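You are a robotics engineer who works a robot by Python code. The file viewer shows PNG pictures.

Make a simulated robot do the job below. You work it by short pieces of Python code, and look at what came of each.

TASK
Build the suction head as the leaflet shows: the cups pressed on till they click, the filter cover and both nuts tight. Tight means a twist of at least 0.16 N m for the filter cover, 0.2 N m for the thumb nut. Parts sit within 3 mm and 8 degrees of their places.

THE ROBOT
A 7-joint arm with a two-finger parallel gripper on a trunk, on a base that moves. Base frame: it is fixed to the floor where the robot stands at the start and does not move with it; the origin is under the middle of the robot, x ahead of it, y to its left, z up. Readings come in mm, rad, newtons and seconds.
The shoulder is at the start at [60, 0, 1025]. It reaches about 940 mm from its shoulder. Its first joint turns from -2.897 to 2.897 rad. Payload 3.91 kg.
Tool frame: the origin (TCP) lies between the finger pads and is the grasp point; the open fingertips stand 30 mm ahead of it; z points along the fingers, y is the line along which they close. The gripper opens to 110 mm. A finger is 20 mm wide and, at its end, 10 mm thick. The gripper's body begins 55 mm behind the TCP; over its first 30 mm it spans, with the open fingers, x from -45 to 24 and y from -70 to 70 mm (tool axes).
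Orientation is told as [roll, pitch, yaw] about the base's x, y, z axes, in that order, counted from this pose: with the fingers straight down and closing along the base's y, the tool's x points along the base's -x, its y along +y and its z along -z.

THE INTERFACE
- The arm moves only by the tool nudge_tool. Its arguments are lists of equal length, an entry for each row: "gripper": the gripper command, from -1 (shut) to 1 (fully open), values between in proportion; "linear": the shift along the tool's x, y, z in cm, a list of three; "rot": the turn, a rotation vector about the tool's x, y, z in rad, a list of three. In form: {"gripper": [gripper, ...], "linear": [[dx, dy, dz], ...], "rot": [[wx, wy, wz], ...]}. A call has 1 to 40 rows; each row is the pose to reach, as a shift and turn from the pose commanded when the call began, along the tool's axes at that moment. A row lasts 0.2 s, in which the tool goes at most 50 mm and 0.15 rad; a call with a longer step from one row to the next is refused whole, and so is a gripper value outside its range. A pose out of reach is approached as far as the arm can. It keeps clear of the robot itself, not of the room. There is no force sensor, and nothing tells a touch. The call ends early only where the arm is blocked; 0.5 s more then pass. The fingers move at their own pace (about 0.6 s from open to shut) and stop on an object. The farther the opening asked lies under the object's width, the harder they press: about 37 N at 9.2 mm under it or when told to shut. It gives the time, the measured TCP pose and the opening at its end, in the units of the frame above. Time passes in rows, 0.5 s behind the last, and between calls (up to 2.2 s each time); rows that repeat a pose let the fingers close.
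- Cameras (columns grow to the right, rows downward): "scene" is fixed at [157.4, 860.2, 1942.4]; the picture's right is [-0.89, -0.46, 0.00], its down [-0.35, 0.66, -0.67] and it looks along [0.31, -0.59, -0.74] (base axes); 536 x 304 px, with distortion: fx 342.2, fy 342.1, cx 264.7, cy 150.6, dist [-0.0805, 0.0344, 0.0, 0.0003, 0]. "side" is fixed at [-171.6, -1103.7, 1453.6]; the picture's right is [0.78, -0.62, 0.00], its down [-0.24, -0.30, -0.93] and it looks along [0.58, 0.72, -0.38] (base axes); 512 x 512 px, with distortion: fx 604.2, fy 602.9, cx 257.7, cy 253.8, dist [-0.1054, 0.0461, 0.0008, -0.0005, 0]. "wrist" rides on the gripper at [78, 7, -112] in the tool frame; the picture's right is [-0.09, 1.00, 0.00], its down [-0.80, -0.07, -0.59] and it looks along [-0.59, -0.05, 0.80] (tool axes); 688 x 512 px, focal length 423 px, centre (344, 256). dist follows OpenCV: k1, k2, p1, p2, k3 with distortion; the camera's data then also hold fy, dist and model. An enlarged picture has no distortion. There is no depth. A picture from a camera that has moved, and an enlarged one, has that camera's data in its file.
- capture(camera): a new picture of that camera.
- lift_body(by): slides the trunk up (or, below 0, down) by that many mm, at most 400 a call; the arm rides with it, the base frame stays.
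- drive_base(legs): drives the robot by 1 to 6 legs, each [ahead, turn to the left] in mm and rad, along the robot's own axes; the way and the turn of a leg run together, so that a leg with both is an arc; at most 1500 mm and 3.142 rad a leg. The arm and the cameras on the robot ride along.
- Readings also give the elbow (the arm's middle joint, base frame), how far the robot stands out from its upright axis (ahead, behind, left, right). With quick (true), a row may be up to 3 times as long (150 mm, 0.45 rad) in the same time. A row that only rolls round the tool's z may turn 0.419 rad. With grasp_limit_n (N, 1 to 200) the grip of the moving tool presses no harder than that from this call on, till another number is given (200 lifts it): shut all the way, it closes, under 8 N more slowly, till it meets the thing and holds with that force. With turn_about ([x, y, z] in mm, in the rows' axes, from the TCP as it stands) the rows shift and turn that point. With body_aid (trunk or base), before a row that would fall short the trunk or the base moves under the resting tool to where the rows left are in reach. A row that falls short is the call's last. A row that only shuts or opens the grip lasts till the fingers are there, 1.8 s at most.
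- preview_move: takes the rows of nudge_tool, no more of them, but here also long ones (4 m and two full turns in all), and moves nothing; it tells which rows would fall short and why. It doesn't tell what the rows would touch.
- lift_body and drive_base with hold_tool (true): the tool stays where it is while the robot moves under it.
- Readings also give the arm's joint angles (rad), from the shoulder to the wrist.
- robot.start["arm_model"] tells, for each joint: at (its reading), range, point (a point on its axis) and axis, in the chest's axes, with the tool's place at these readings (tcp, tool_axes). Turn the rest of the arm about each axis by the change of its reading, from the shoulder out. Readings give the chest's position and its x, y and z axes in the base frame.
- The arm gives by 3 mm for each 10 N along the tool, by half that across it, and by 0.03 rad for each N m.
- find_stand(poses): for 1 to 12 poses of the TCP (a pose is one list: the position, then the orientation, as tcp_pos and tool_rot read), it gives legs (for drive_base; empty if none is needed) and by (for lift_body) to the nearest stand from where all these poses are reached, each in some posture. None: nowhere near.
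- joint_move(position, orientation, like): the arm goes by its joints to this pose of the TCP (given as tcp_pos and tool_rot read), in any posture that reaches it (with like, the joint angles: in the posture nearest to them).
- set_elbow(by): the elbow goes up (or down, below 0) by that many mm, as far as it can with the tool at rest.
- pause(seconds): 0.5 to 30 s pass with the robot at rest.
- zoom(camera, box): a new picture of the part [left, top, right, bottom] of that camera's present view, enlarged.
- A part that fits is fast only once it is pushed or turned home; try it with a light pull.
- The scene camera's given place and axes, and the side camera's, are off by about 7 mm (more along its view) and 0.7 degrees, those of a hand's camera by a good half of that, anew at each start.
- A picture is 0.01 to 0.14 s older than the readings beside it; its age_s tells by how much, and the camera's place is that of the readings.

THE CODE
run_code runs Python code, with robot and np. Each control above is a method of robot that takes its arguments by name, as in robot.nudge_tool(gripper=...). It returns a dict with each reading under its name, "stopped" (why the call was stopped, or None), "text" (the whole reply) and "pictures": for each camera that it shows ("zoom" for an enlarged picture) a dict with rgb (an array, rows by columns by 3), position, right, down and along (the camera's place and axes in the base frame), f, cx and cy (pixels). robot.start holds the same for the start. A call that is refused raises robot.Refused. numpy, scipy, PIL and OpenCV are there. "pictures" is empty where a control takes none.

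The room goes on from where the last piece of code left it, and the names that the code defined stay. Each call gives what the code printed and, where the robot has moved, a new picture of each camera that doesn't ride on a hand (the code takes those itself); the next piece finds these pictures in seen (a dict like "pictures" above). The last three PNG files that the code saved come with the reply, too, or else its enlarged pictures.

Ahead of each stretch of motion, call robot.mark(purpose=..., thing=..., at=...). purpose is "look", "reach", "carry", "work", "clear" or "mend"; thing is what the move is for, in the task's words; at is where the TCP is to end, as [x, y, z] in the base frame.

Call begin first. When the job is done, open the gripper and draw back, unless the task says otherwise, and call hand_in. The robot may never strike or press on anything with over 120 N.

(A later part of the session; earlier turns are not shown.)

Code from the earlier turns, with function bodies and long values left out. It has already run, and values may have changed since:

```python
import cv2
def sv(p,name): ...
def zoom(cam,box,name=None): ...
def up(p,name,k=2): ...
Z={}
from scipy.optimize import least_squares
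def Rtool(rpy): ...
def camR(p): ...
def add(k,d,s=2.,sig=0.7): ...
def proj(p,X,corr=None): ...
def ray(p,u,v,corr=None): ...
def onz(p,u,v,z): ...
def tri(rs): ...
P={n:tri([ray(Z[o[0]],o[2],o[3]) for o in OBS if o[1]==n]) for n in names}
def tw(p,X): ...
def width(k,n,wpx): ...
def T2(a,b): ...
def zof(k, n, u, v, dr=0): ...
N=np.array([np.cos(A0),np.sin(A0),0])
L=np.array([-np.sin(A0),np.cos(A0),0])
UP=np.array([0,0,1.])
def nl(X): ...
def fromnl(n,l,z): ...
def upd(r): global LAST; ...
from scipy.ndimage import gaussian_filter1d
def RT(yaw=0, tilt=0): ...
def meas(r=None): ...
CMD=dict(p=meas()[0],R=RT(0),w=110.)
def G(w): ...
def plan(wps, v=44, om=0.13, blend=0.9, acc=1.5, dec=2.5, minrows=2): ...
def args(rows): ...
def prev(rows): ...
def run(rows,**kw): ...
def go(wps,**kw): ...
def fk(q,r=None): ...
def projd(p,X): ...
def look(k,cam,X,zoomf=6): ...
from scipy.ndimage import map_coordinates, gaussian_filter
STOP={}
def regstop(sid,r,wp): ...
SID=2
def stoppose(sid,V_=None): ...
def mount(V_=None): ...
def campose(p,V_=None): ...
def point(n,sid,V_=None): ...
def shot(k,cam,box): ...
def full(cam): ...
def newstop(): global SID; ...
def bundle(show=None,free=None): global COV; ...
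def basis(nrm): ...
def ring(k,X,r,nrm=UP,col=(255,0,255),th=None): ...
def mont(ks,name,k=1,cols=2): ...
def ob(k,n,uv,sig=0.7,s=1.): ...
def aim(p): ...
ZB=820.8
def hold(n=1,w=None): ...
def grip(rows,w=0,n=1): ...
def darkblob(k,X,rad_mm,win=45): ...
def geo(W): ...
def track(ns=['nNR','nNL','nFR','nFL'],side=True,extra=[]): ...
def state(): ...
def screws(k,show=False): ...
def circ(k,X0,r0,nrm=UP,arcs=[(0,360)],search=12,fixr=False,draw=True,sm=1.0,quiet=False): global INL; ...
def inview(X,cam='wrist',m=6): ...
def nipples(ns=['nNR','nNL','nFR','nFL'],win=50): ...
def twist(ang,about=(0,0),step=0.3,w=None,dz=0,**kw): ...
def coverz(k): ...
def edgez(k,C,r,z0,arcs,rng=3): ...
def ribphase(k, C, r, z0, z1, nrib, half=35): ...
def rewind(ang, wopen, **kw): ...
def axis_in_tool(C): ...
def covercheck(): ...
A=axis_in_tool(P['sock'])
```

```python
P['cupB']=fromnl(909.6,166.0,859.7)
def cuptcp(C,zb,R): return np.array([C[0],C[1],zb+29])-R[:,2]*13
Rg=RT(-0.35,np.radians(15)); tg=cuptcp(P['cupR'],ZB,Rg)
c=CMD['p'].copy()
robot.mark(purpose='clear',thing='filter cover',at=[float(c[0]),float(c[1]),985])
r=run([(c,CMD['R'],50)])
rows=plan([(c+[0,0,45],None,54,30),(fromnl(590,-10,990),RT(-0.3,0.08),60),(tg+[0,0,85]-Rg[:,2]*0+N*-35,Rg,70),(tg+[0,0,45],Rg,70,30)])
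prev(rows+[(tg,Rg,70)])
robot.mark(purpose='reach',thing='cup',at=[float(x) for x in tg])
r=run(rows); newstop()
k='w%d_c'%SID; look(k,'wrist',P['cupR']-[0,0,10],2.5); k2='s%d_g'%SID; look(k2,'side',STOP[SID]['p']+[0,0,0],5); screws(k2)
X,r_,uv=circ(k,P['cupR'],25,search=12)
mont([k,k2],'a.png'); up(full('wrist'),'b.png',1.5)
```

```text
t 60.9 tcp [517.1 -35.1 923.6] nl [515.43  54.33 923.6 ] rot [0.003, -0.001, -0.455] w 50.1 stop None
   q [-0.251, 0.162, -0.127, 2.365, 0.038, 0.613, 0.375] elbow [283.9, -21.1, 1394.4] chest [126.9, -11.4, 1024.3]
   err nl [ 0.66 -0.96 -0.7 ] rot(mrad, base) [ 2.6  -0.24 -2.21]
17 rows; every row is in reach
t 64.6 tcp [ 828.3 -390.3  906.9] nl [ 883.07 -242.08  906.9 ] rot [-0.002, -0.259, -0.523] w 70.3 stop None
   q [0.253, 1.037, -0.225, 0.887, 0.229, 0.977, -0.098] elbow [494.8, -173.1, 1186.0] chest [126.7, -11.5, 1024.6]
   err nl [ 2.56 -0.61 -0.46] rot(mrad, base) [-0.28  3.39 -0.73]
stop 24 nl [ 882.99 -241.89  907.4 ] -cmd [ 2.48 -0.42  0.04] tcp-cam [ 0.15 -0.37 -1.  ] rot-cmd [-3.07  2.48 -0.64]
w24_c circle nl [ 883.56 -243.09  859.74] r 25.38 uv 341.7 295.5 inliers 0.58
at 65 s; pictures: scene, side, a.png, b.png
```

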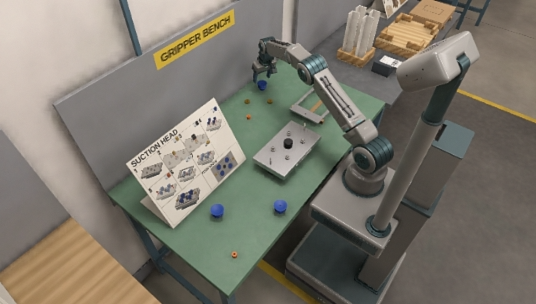

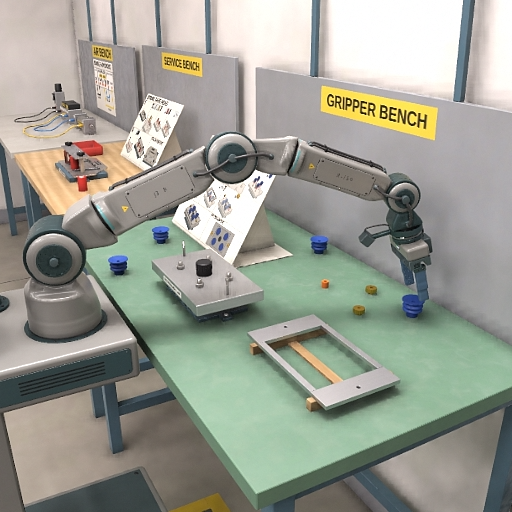

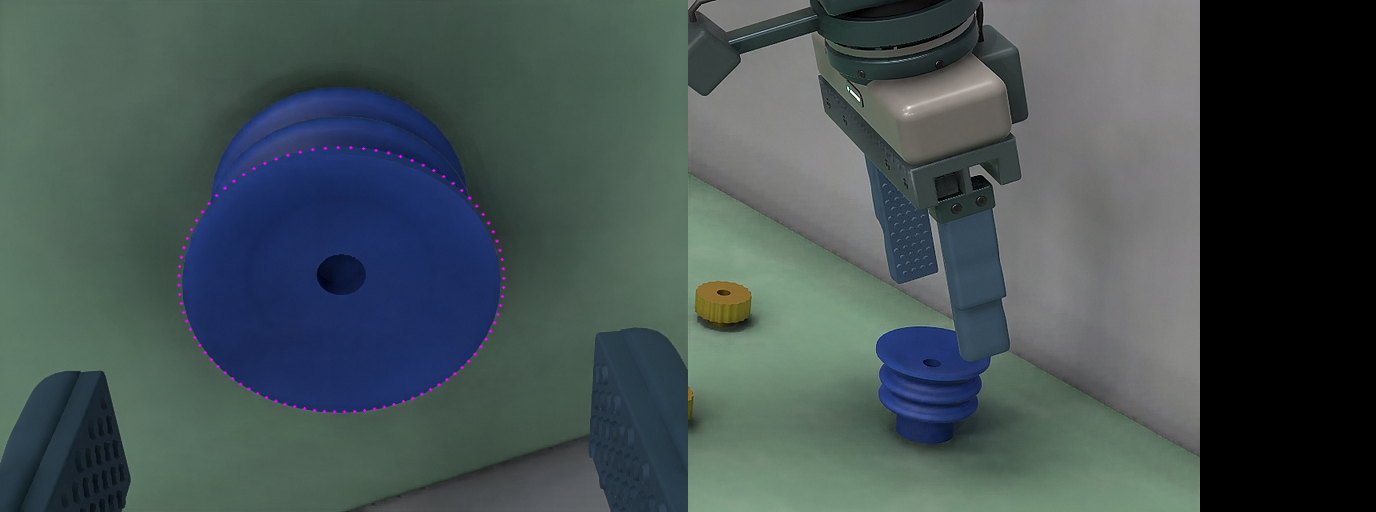

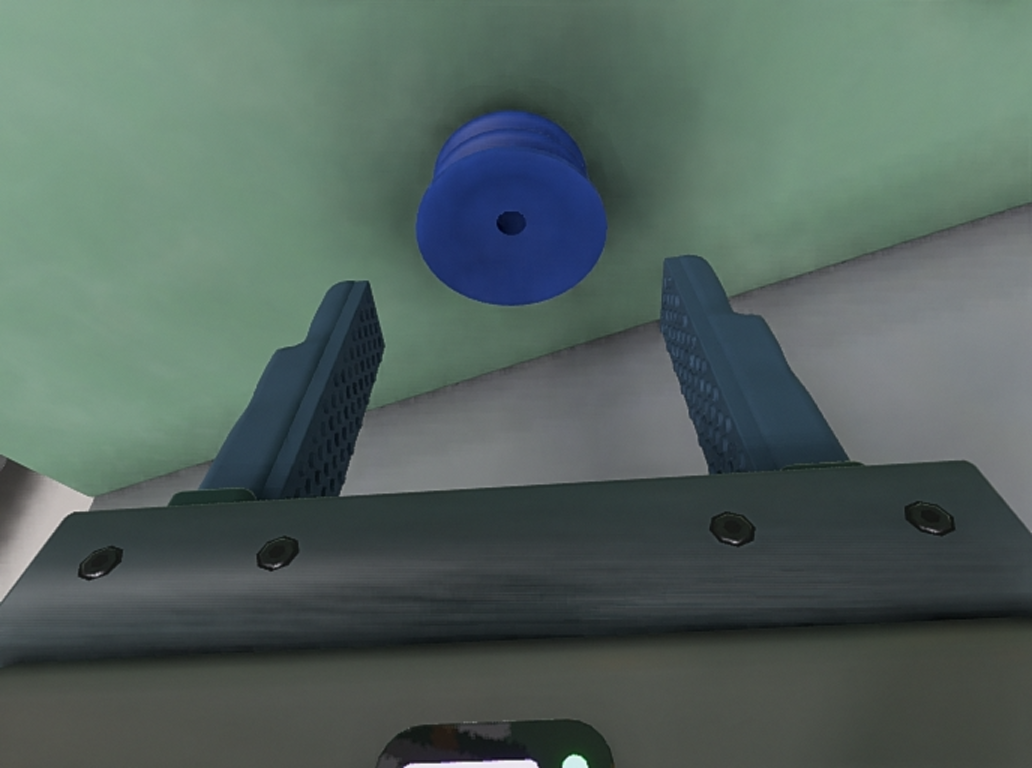

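```python
PROF=np.array([13.0,22.5,17.,22.5,27.,2.5,37.3,39.0]) # neck r, r1,z1,r2,z2,tube,rim low,rim top
def cupcircles(pr):
    c=[(pr[0],z) for z in np.linspace(0,14,15)]
    for r,z in [(pr[1],pr[2]),(pr[3],pr[4])]:
        c+=[(r-pr[5]+pr[5]*np.cos(a),z+pr[5]*np.sin(a)) for a in np.radians(np.arange(-75,76,15))]
    c+=[(25,z) for z in np.linspace(pr[6],pr[7],4)]
    return np.array(c)
def sil(p,pts,B,ax,cs):
    o,R=campose(p)
    def f(q):
        d=np.c_[(q[:,0]-p['cx'])/p['f'],(q[:,1]-p['cy'])/p['f'],np.ones(len(q))]@R.T
        t=(((B-o)@ax)+cs[:,1])[None,:]/(d@ax)[:,None]
        X=o+d[:,None,:]*t[...,None]-B-cs[None,:,1,None]*ax
        return np.linalg.norm(X,axis=2)-cs[:,0]
    f0=f(pts); g=np.hypot(f(pts+[.1,0])-f0,f(pts+[0,.1])-f0)/.1
    return (f0/np.maximum(g,1e-4)).min(1)
def bluepts(k,B,ax,tol=8):
    p=Z[k]; im=gaussian_filter(p['rgb'].astype(float),(.7,.7,0)); m=(im[...,2]-im[...,1])/(im[...,2]+im[...,1]+8)
    bw=cv2.morphologyEx((m>0.3).astype(np.uint8),cv2.MORPH_OPEN,np.ones((3,3),np.uint8))
    cn,_=cv2.findContours(bw,cv2.RETR_EXTERNAL,cv2.CHAIN_APPROX_NONE); pts=np.concatenate([c[:,0] for c in cn if len(c)>20]).astype(float)[::2]+.5
    cs=cupcircles(PROF); s=sil(p,pts,B,ax,cs); pts=pts[(np.abs(s)<tol)&(pts[:,0]>6)&(pts[:,1]>6)&(pts[:,0]<im.shape[1]-6)&(pts[:,1]<im.shape[0]-6)]
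    sm=gaussian_filter(bw.astype(float),2.5); gy,gx=np.gradient(sm); nn=-np.c_[map_coordinates(gx,(pts-.5).T[::-1],order=1),map_coordinates(gy,(pts-.5).T[::-1],order=1)]; nn/=np.linalg.norm(nn,axis=1)[:,None]+1e-9
    s=np.arange(-3,4.01,.25); q=pts[:,None]+nn[:,None]*s[None,:,None]-.5
    prof=np.stack([map_coordinates(im[...,c],[q[...,1],q[...,0]],order=1) for c in range(3)],-1)
    out=(prof[:,-1,2]-prof[:,-1,1])/(prof[:,-1,2]+prof[:,-1,1]+8)
    j=gaussian_filter1d(np.linalg.norm(np.gradient(prof,axis=1),axis=2),1.5,axis=1).argmax(1)
    ok=(out<0.07)&(j>0)&(j<len(s)-1)
    return (pts+nn*s[j][:,None])[ok]
def drawcup(k,B,ax,pts=None):
    Z[k]['ov']=[]
    if pts is not None: Z[k]['ov'].append((pts,(255,255,0)))
    ring(k,B,PROF[0],ax);ring(k,B+ax*PROF[7],25,ax)
data=[]
for k,n in [('sx_R','cupR'),('sx_L1','cupL1'),('sx_B','cupB'),('w24_c','cupR')]:
    B=np.array([P[n][0],P[n][1],ZB]); data.append((k,B,bluepts(k,B,UP,10)))
def res(x):
    pr=np.r_[x[:7],39.0]; cs=cupcircles(pr)
    return np.concatenate([sil(Z[k],pts,B+x[7+3*i:10+3*i],UP,cs) for i,(k,B,pts) in enumerate(data)]+[x[7:]/3,(x[:7]-PROF[:7])/3])
s=least_squares(res,np.r_[PROF[:7],np.zeros(12)],loss='cauchy',f_scale=0.7); print(s.x[:7],[nl(v) for v in s.x[7:].reshape(-1,3)],np.median(np.abs(s.fun)),(np.abs(s.fun)<1).mean())
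PROF[:7]=s.x[:7]
for i,(k,B,pts) in enumerate(data): drawcup(k,B+s.x[7+3*i:10+3*i],UP,pts)
mont([d[0] for d in data],'a.png')
Bw=data[3][1]+s.x[16:19]; print(nl(Bw),nl(P['cupR']))
```

```text
[14.19 21.98 15.37 22.48 25.06  1.78 37.12] [array([-1.47, -1.48,  1.35]), array([-0.76, -2.52,  1.29]), array([-3.49, -4.79,  2.5 ]), array([ 0.77, -0.91, -0.52])] 0.19095398007372913 0.960325534079349
[ 884.44 -243.54  820.28] [ 883.67 -242.63  859.74]
at 65 s; pictures: a.png
```

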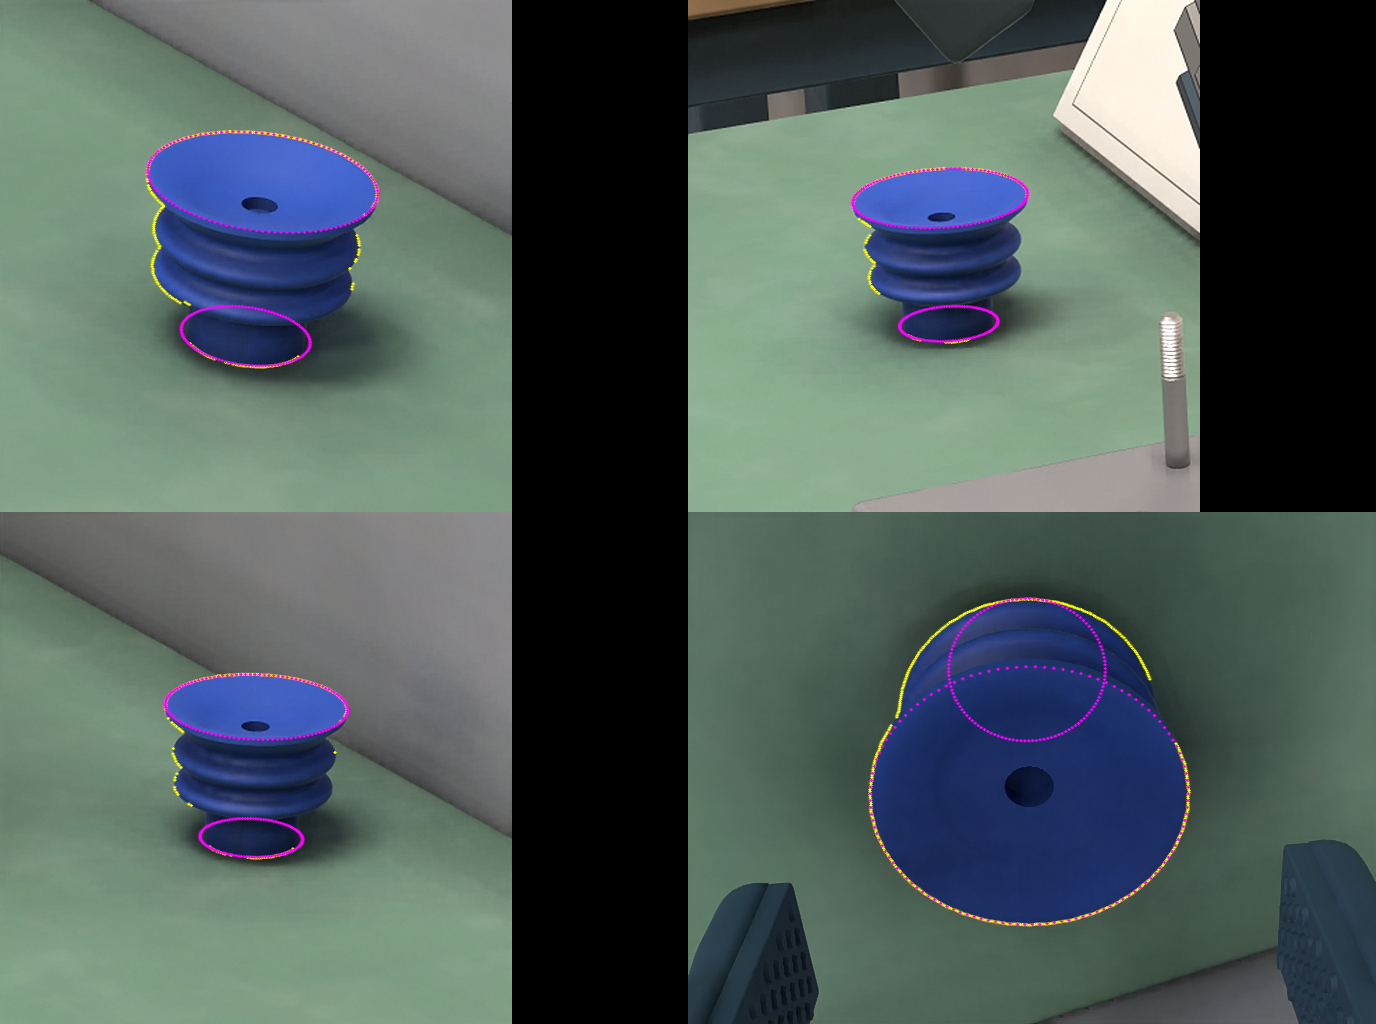

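```python
def res(x):
    pr=np.r_[13.0,x[:7]]; cs=cupcircles(pr); d=x[7:].reshape(-1,3)
    return np.concatenate([sil(Z[k],pts,B+d[i],UP,cs) for i,(k,B,pts) in enumerate(data)]+[d[:,:2].ravel()/3,d[:,2]/0.3,(x[:7]-PROF[1:8])/3])
s=least_squares(res,np.r_[PROF[1:8],np.zeros(12)],loss='cauchy',f_scale=0.7); print(s.x[:7],[nl(v) for v in s.x[7:].reshape(-1,3)],np.median(np.abs(s.fun)),(np.abs(s.fun)<1).mean())
PROF[:]=np.r_[13.0,s.x[:7]]
Bw=data[3][1]+s.x[16:19]; print('cup base',nl(Bw))
def cupfit(ks,B,ax,tilt=True,tol=10,zsig=1.0,quiet=False):
    a,b=basis(ax); cs=cupcircles(PROF); B0=np.array(B); x=np.zeros(5); piv=30
    def pose(x):
        n=ax+(x[3]*a+x[4]*b)*0.01*tilt; n=n/np.linalg.norm(n); return B0+piv*ax+x[:3]-piv*n,n
    for tl in (tol,3):
        D=[(k,bluepts(k,*pose(x),tl)) for k in ks]
        s=least_squares(lambda x:np.concatenate([sil(Z[k],pts,*pose(x),cs) for k,pts in D if len(pts)]+[x[3:]/5,x[2:3]/zsig]),x,loss='cauchy',f_scale=0.7); x=s.x
    Bn,n=pose(x)
    for k,pts in D: drawcup(k,Bn,n,pts)
    if not quiet: print('cup base',nl(Bn),'tilt mrad',1000*nl(n)[:2],'pts',[len(p) for k,p in D],'good %.2f'%(np.abs(s.fun)<1).mean())
    return Bn,n
t=aim(cuptcp(Bw,Bw[2],Rg)); print(nl(t-CMD['p']))
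rows=plan([(t+[0,0,20],None,64),(t,None,60)],v=20,blend=0.4)
r=run(grip(rows),grasp_limit_n=200); newstop()
k='w%d_c'%SID; look(k,'wrist',Bw+[0,0,25],2.2); k2='s%d_g'%SID; look(k2,'side',Bw+[0,0,30],8)
B,n=cupfit([k],Bw,UP); sp,sR=state(); HB,HA=sR.T@(B-sp),sR.T@n; print('in tool',HB,HA)
mont([k,k2],'a.png')
```

```text
[21.97 16.35 22.51 25.98  1.92 38.03 40.  ] [array([ 0.2 ,  0.23, -0.77]), array([ 0.45,  1.07, -1.02]), array([ 0.66,  1.28, -1.23]), array([ 0.77, -0.91, -1.52])] 0.14550263439239366 0.982706002034588
cup base [ 884.44 -243.53  819.28]
[ -1.72  -0.49 -46.56]
t 66.8 tcp [ 824.7 -389.   861.1] nl [ 879.3  -241.42  861.1 ] rot [-0.002, -0.259, -0.523] w 47.7 stop None
   q [0.257, 1.08, -0.213, 0.937, 0.234, 0.885, -0.11] elbow [504.5, -176.5, 1171.1] chest [126.7, -11.5, 1024.6]
   err nl [0.5  0.54 0.3 ] rot(mrad, base) [-0.28  3.39 -0.73]
stop 25 nl [ 879.53 -242.7   861.16] -cmd [ 0.74 -0.74  0.36] tcp-cam [-0.47  2.57 -0.11] rot-cmd [-2.25  3.61 -1.68]
cup base [ 883.61 -244.08  819.95] tilt mrad [-0.13 -4.31] pts [284] good 0.99
true [ 879.53 -242.7   861.16] -cmd [ 0.74 -0.74  0.36] rot [-2.25  3.61 -1.68]
in tool [ 6.4   0.25 40.93] [-0.26 -0.01 -0.97]
at 67 s; pictures: scene, side, a.png
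```

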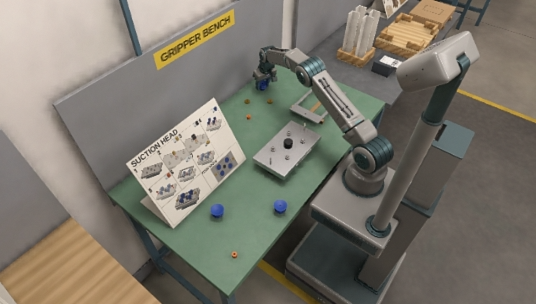

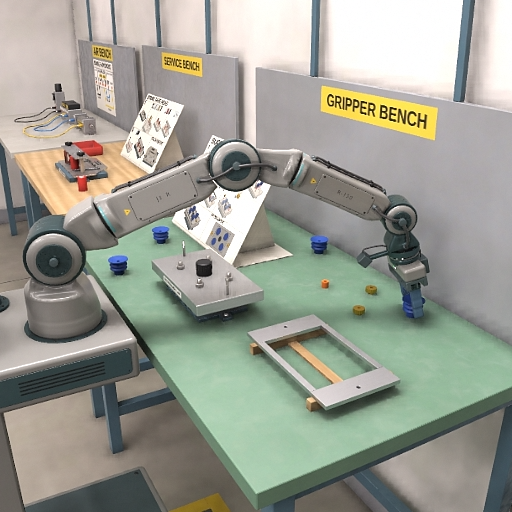

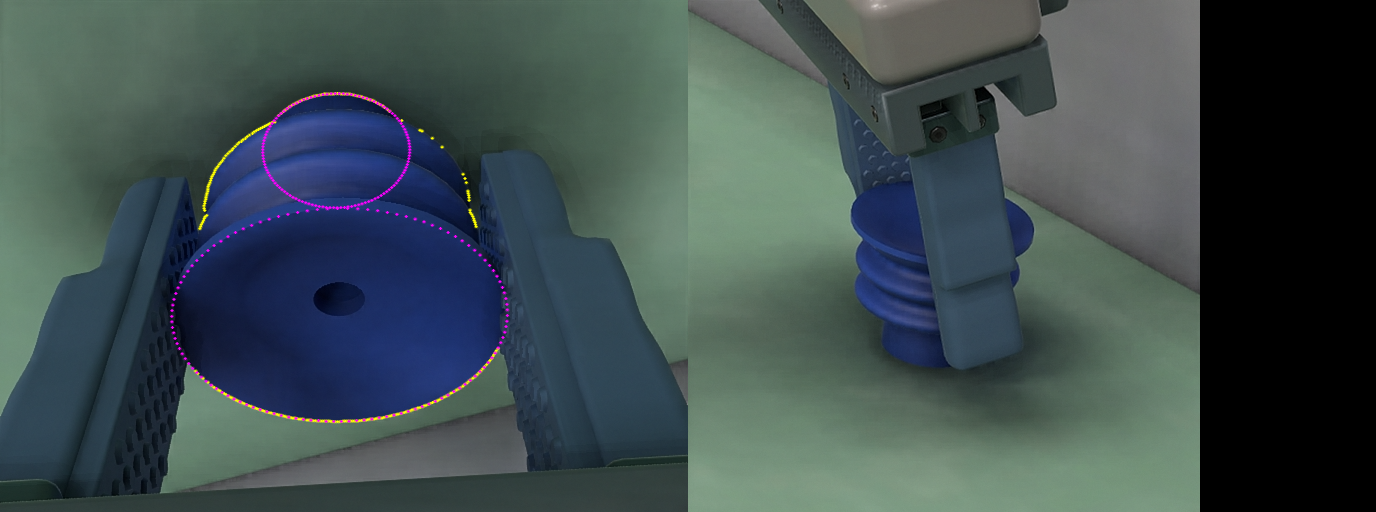

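```python
def over(n,z,R): return np.array([P[n][0],P[n][1],z])-R@HB
Rp=RT(-0.2,np.radians(15)); t=over('nFR',911,Rp); p0=CMD['p']
robot.mark(purpose='carry',thing='cup',at=[float(x) for x in over('nFR',892,Rp)])
rows=plan([(p0+[0,0,45]-N*5,None,None,30),(fromnl(790,-175,975),None,None),(t+[0,0,32]+N*35-L*25,Rp,None),(t,Rp,None,25)])
r=run(rows)
def cupcheck(n,ns=['nNR','nNL','nFR','nFL'],zsig=0.5):
    global HB,HA
    track(ns,side=False); bundle(); sp,sR=state(); B=sp+sR@HB; ax=sR@HA
    k='w%d_c'%SID; look(k,'wrist',B+[0,0,18],2.2); k2='s%d_c'%SID; look(k2,'side',B+[0,0,10],10); k3='c%d_c'%SID; look(k3,'scene',B+[0,0,10],10)
    Bw,nw=cupfit([k],B,ax,zsig=zsig); B,ax=cupfit([k,k2,k3],Bw,nw,zsig=zsig,tol=5)
    HB,HA=sR.T@(B-sp),sR.T@ax; print('in tool',HB,np.round(HA,3),' base - nipple top',nl(B-P[n]))
    mont([k,k2,k3],'a.png'); return B,ax
B,ax=cupcheck('nFR'); up(full('wrist'),'b.png',1.5)
```

```text
t 70.3 tcp [538.6 -95.1 952. ] nl [546.93  -1.08 952.  ] rot [-0.002, -0.261, -0.377] w 47.7 stop None
   q [-0.206, 0.065, -0.213, 2.412, -0.098, 0.412, 0.281] elbow [250.8, -26.0, 1402.4] chest [126.7, -11.5, 1024.6]
   err nl [-0.38 -1.   -0.19] rot(mrad, base) [-1.51  1.45 -4.73]
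stop 26 nl [546.84  -1.09 952.38] -cmd [-0.47 -1.    0.19] tcp-cam [ 0.17  0.   -0.76] rot-cmd [-3.12  0.57 -4.29]
   nFR rejected 1.92 0.41
   nFL ok [0.08 0.59 0.  ]
rms 0.41495077087941973
true [546.92  -1.5  952.18] -cmd [-0.39 -1.42 -0.01] rot [-3.24  0.56 -4.32]
cup base [551.3   -2.29 910.96] tilt mrad [-2.1  -3.78] pts [296] good 1.00
cup base [551.14  -2.24 911.12] tilt mrad [-2.92 -4.02] pts [277, 112, 11] good 0.99
in tool [ 6.5   0.27 40.76] [-0.26 -0.01 -0.97]  base - nipple top [-0.54 -1.55  8.95]
at 70 s; pictures: scene, side, a.png, b.png
```

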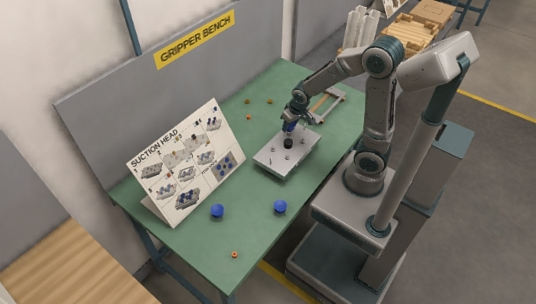

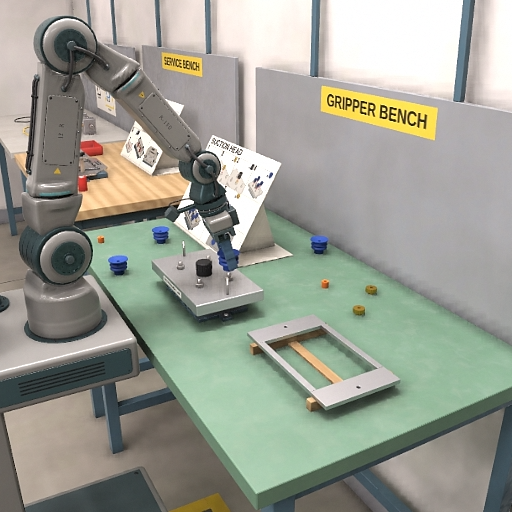

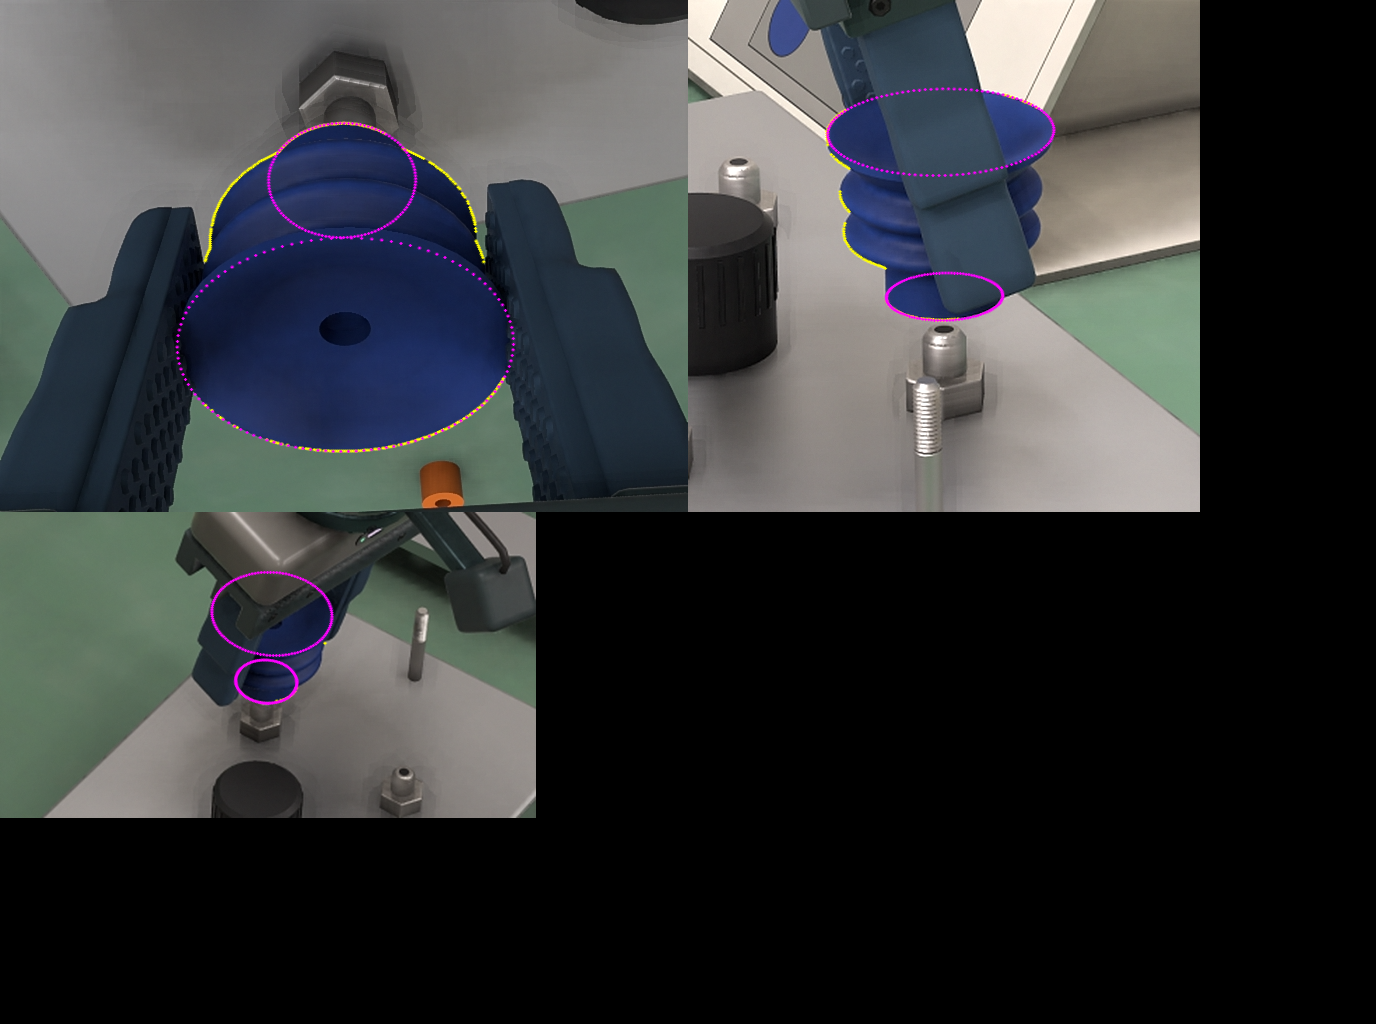

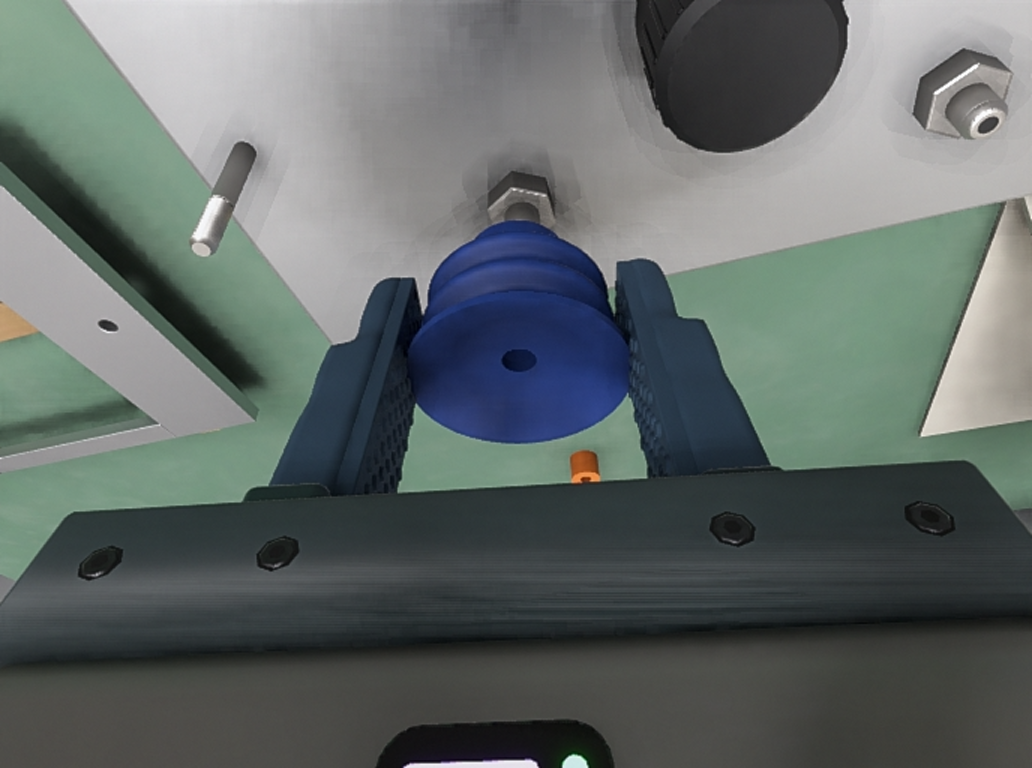

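```python
def circsearch(k,X0,r0,span=2.0,step=0.1,arcs=[(0,360)]):
    # best place of a circle of known radius near X0 (in its plane), by radial edge strength
    p=Z[k]; im=gaussian_filter(p['rgb'].astype(float),(1.5,1.5,0)); G_=np.sqrt(sum(np.gradient(im[...,c])[0]**2+np.gradient(im[...,c])[1]**2 for c in range(3)))
    G_=np.sqrt(G_); th=np.radians(np.concatenate([np.arange(s,e,8.) for s,e in arcs])); D=np.outer(np.cos(th),N)+np.outer(np.sin(th),L)
    g=np.arange(-span,span+.01,step); O=(g[:,None,None]*N+g[None,:,None]*L).reshape(-1,3)
    uv=proj(p,X0+O[:,None]+r0*D[None]); sc=map_coordinates(G_,[uv[...,1]-.5,uv[...,0]-.5],order=1).mean(1)
    return X0+O[sc.argmax()]
RAD={'sR':2.0,'sL':2.0,'hL':4.1,'hR':4.1,'spA':3.57,'spB':3.57,'nut1':3.33,'nut2':3.33}
def feats(ns,span=2.0,tolr=0.12):
    ks=[]
    for n in ns:
        if not inview(P[n]): continue
        k='w%d_%s'%(SID,n); look(k,'wrist',P[n],6)
        X,r,uv=circ(k,circsearch(k,P[n],RAD[n],span),RAD[n],search=4,quiet=True); ks.append(k)
        if abs(r-RAD[n])<tolr and INL>0.75: ob(k,n,uv,0.8); print('  ',n,'ok',nl(X-P[n]),round(r,2))
        else: print('  ',n,'rejected',round(r,2),round(INL,2))
    return ks
ks=feats(['sR','hL']); mont(ks,'b.png')
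bundle(); sp,sR=state()
def cupmeas(n,zsig=0.5):
    global HB,HA
    sp,sR=stoppose(SID); B=sp+sR@HB; ax=sR@HA
    k='w%d_c'%SID; k2='s%d_c'%SID; k3='c%d_c'%SID
    if k not in Z: look(k,'wrist',B+[0,0,18],2.2); look(k2,'side',B+[0,0,10],10); look(k3,'scene',B+[0,0,10],10)
    Bw,nw=cupfit([k],B,ax,zsig=zsig); B,ax=cupfit([k,k2,k3],Bw,nw,zsig=zsig,tol=5)
    HB,HA=sR.T@(B-sp),sR.T@ax; print('in tool',HB,np.round(HA*1000),' base - nipple top',nl(B-P[n]))
    mont([k,k2,k3],'a.png'); return B,ax
B,ax=cupmeas('nFR')
```

```text
sR ok [ 0.32 -0.09  0.  ] 1.98
   hL rejected 3.84 0.86
rms 0.41437742074427303
true [546.76  -1.56 952.15] -cmd [-0.55 -1.48 -0.04] rot [-2.59  0.33 -5.3 ]
cup base [551.13  -2.33 910.95] tilt mrad [-2.31 -4.41] pts [296] good 1.00
cup base [550.98  -2.29 911.1 ] tilt mrad [-0.96 -4.67] pts [281, 95, 9] good 0.97
in tool [ 6.5   0.25 40.76] [-259.   -7. -966.]  base - nipple top [-0.71 -1.6   8.9 ]
at 70 s; pictures: b.png, a.png
```

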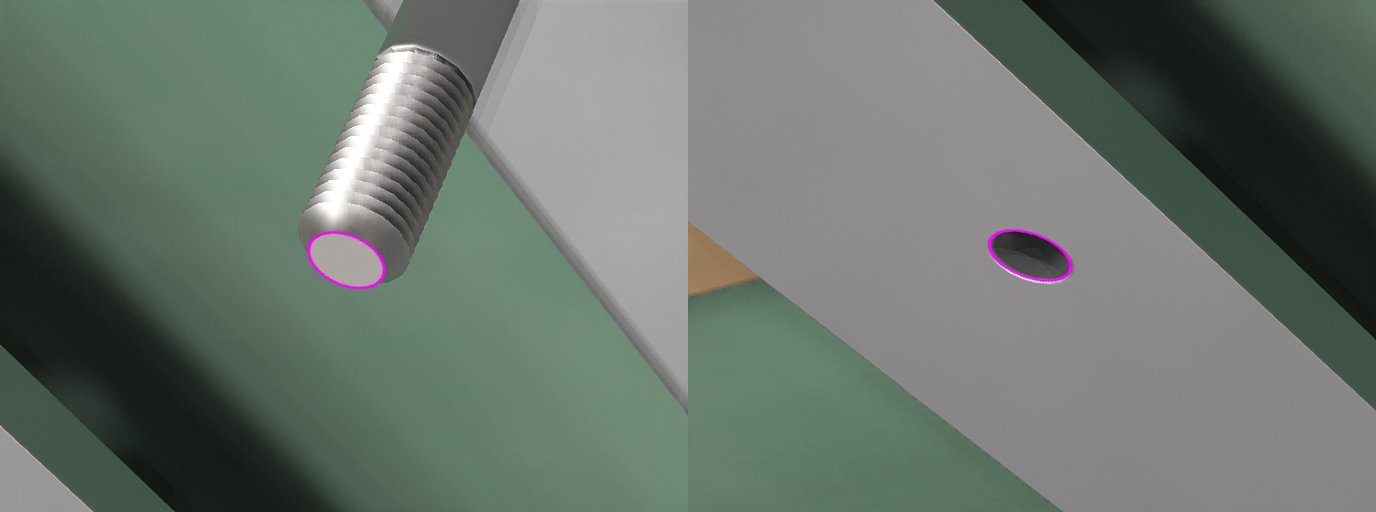

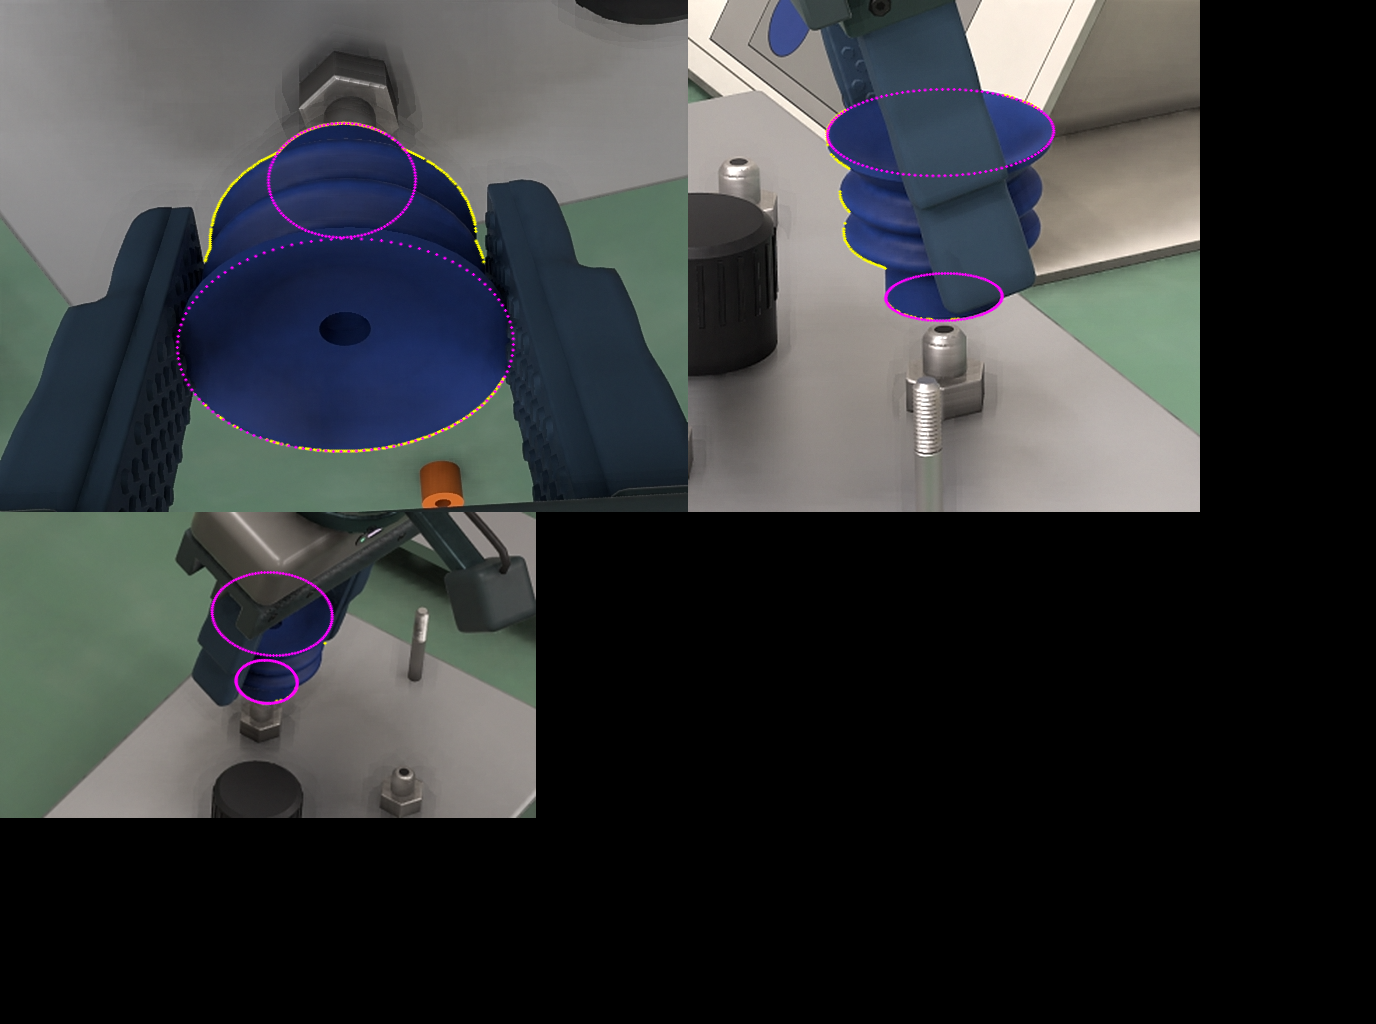

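```python
RAD['hL']=RAD['hR']=3.85
c=CMD['p'].copy(); a=c+fromnl(0.45,1.15,-5.5); b=a+[0,0,-15.5]
robot.mark(purpose='work',thing='cup',at=[float(x) for x in b])
r=run([(c+(a-c)*0.5,CMD['R'],0),(a,CMD['R'],0)]+[(a+(b-a)*s,CMD['R'],0) for s in (0.2,0.42,0.64,0.85,1)])
def fix(ns=['nNR','nNL','nFR','nFL'],fs=['sR','sL','hL']):
    newstop(); nipples(ns); feats(fs); bundle(); return state()
sp,sR=fix(['nFL','nNR','nNL']); B,ax=cupmeas('nFR')
```

```text
t 72.0 tcp [539.6 -94.2 932.8] nl [547.76  -0.02 932.8 ] rot [-0.004, -0.26, -0.373] w 47.7 stop None
   q [-0.206, 0.115, -0.211, 2.428, -0.096, 0.347, 0.286] elbow [268.3, -25.9, 1397.0] chest [126.3, -11.2, 1024.8]
   err nl [ 0.   -1.09  1.61] rot(mrad, base) [-2.94  3.08 -1.24]
stop 27 nl [547.87   0.2  932.94] -cmd [ 0.11 -0.87  1.74] tcp-cam [-0.21 -0.45 -0.27] rot-cmd [-6.15  1.29 -2.25]
   sR ok [-0.01  0.36  0.  ] 1.97
   hL ok [-0.5  0.6  0. ] 3.81
rms 0.4144034113055395
true [547.74   0.04 933.11] -cmd [-0.02 -1.03  1.91] rot [-6.54  0.83 -1.81]
cup base [551.89  -0.79 891.96] tilt mrad [ 2.43 -2.49] pts [263] good 0.99
cup base [551.74  -0.72 892.12] tilt mrad [ 2.58 -3.45] pts [242, 84, 11] good 0.94
in tool [ 6.7   0.33 40.64] [-262.   -9. -965.]  base - nipple top [  0.04  -0.03 -10.08]
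at 72 s; pictures: scene, side, a.png
```

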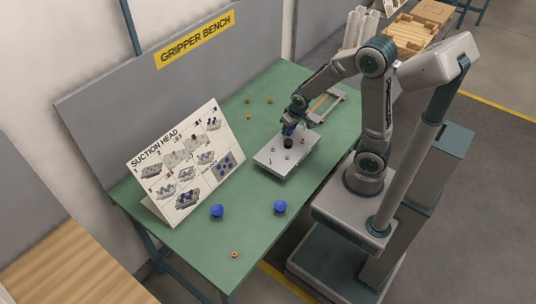

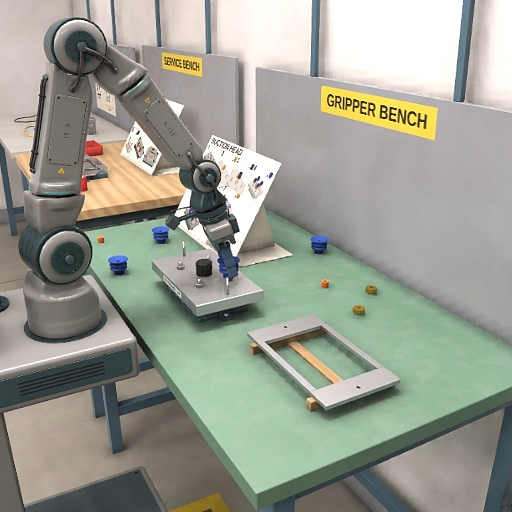

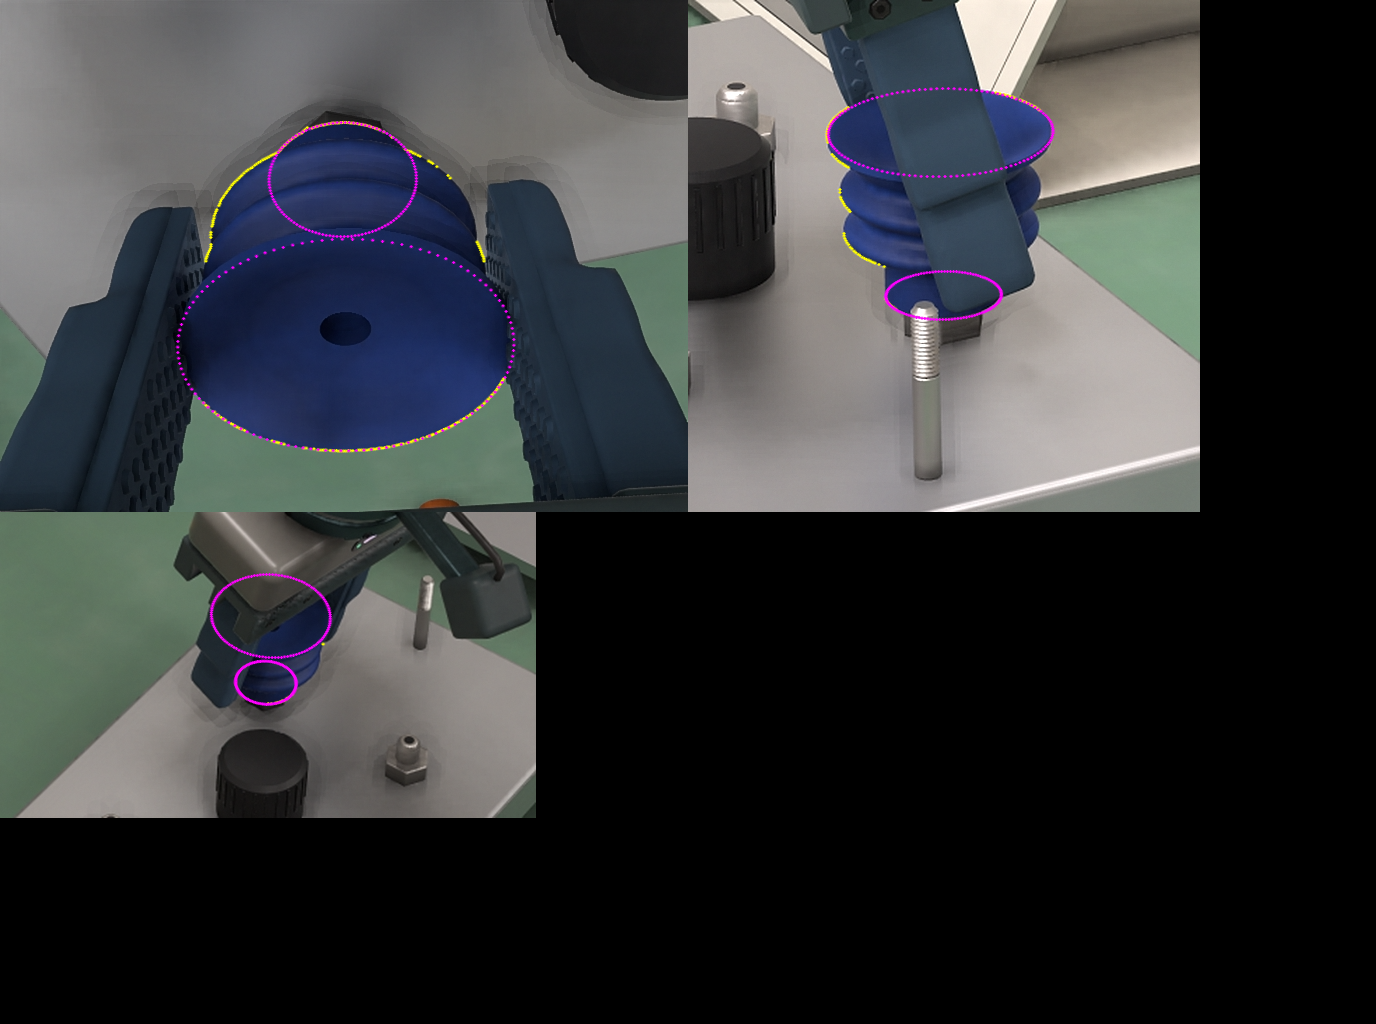

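```python
def deflect(F,R):
    f=R.T@np.array([0,0,-F]); return R@(f*np.array([0.15,0.15,0.3]))
def presspull(neutral,F=25,pull=7):
    R=CMD['R']; c=CMD['p'].copy(); a=neutral+deflect(F,R); b=neutral+deflect(-pull,R)
    return [(c+(a-c)*0.55,R,0),(a,R,0),(a,R,0),(a,R,0),(a+(b-a)*0.45,R,0),(a+(b-a)*0.85,R,0),(b,R,0)]
neutral=CMD['p']+[0,0,1.9]
r=run(presspull(neutral))
sp,sR=fix(['nFL','nNR','nNL']); B,ax=cupmeas('nFR')
```

```text
t 73.6 tcp [539.8 -94.3 932.7] nl [547.97  -0.09 932.7 ] rot [-0.001, -0.262, -0.373] w 47.2 stop None
   q [-0.202, 0.112, -0.209, 2.431, -0.087, 0.346, 0.276] elbow [264.5, -27.7, 1398.5] chest [127.1, -11.5, 1024.3]
   err nl [ 0.47 -1.21 -2.42] rot(mrad, base) [-0.97  0.17 -0.47]
stop 28 nl [547.86  -0.08 933.23] -cmd [ 0.36 -1.2  -1.89] tcp-cam [ 0.22 -0.02 -1.06] rot-cmd [-1.56 -0.85 -1.33]
   sR ok [ 0.07 -0.32  0.  ] 1.98
   hL ok [-0.18 -0.03  0.  ] 3.82
rms 0.41392243006998963
true [547.84   0.17 933.16] -cmd [ 0.34 -0.95 -1.96] rot [-2.08 -1.28 -1.16]
cup base [551.78  -0.65 892.18] tilt mrad [ 3.43 -2.14] pts [241] good 1.00
cup base [551.68  -0.62 892.28] tilt mrad [ 2.39 -0.38] pts [220, 90, 6] good 0.99
in tool [ 6.86  0.06 40.49] [-263.   -2. -965.]  base - nipple top [-0.02  0.07 -9.93]
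at 74 s; pictures: scene, side, a.png
```

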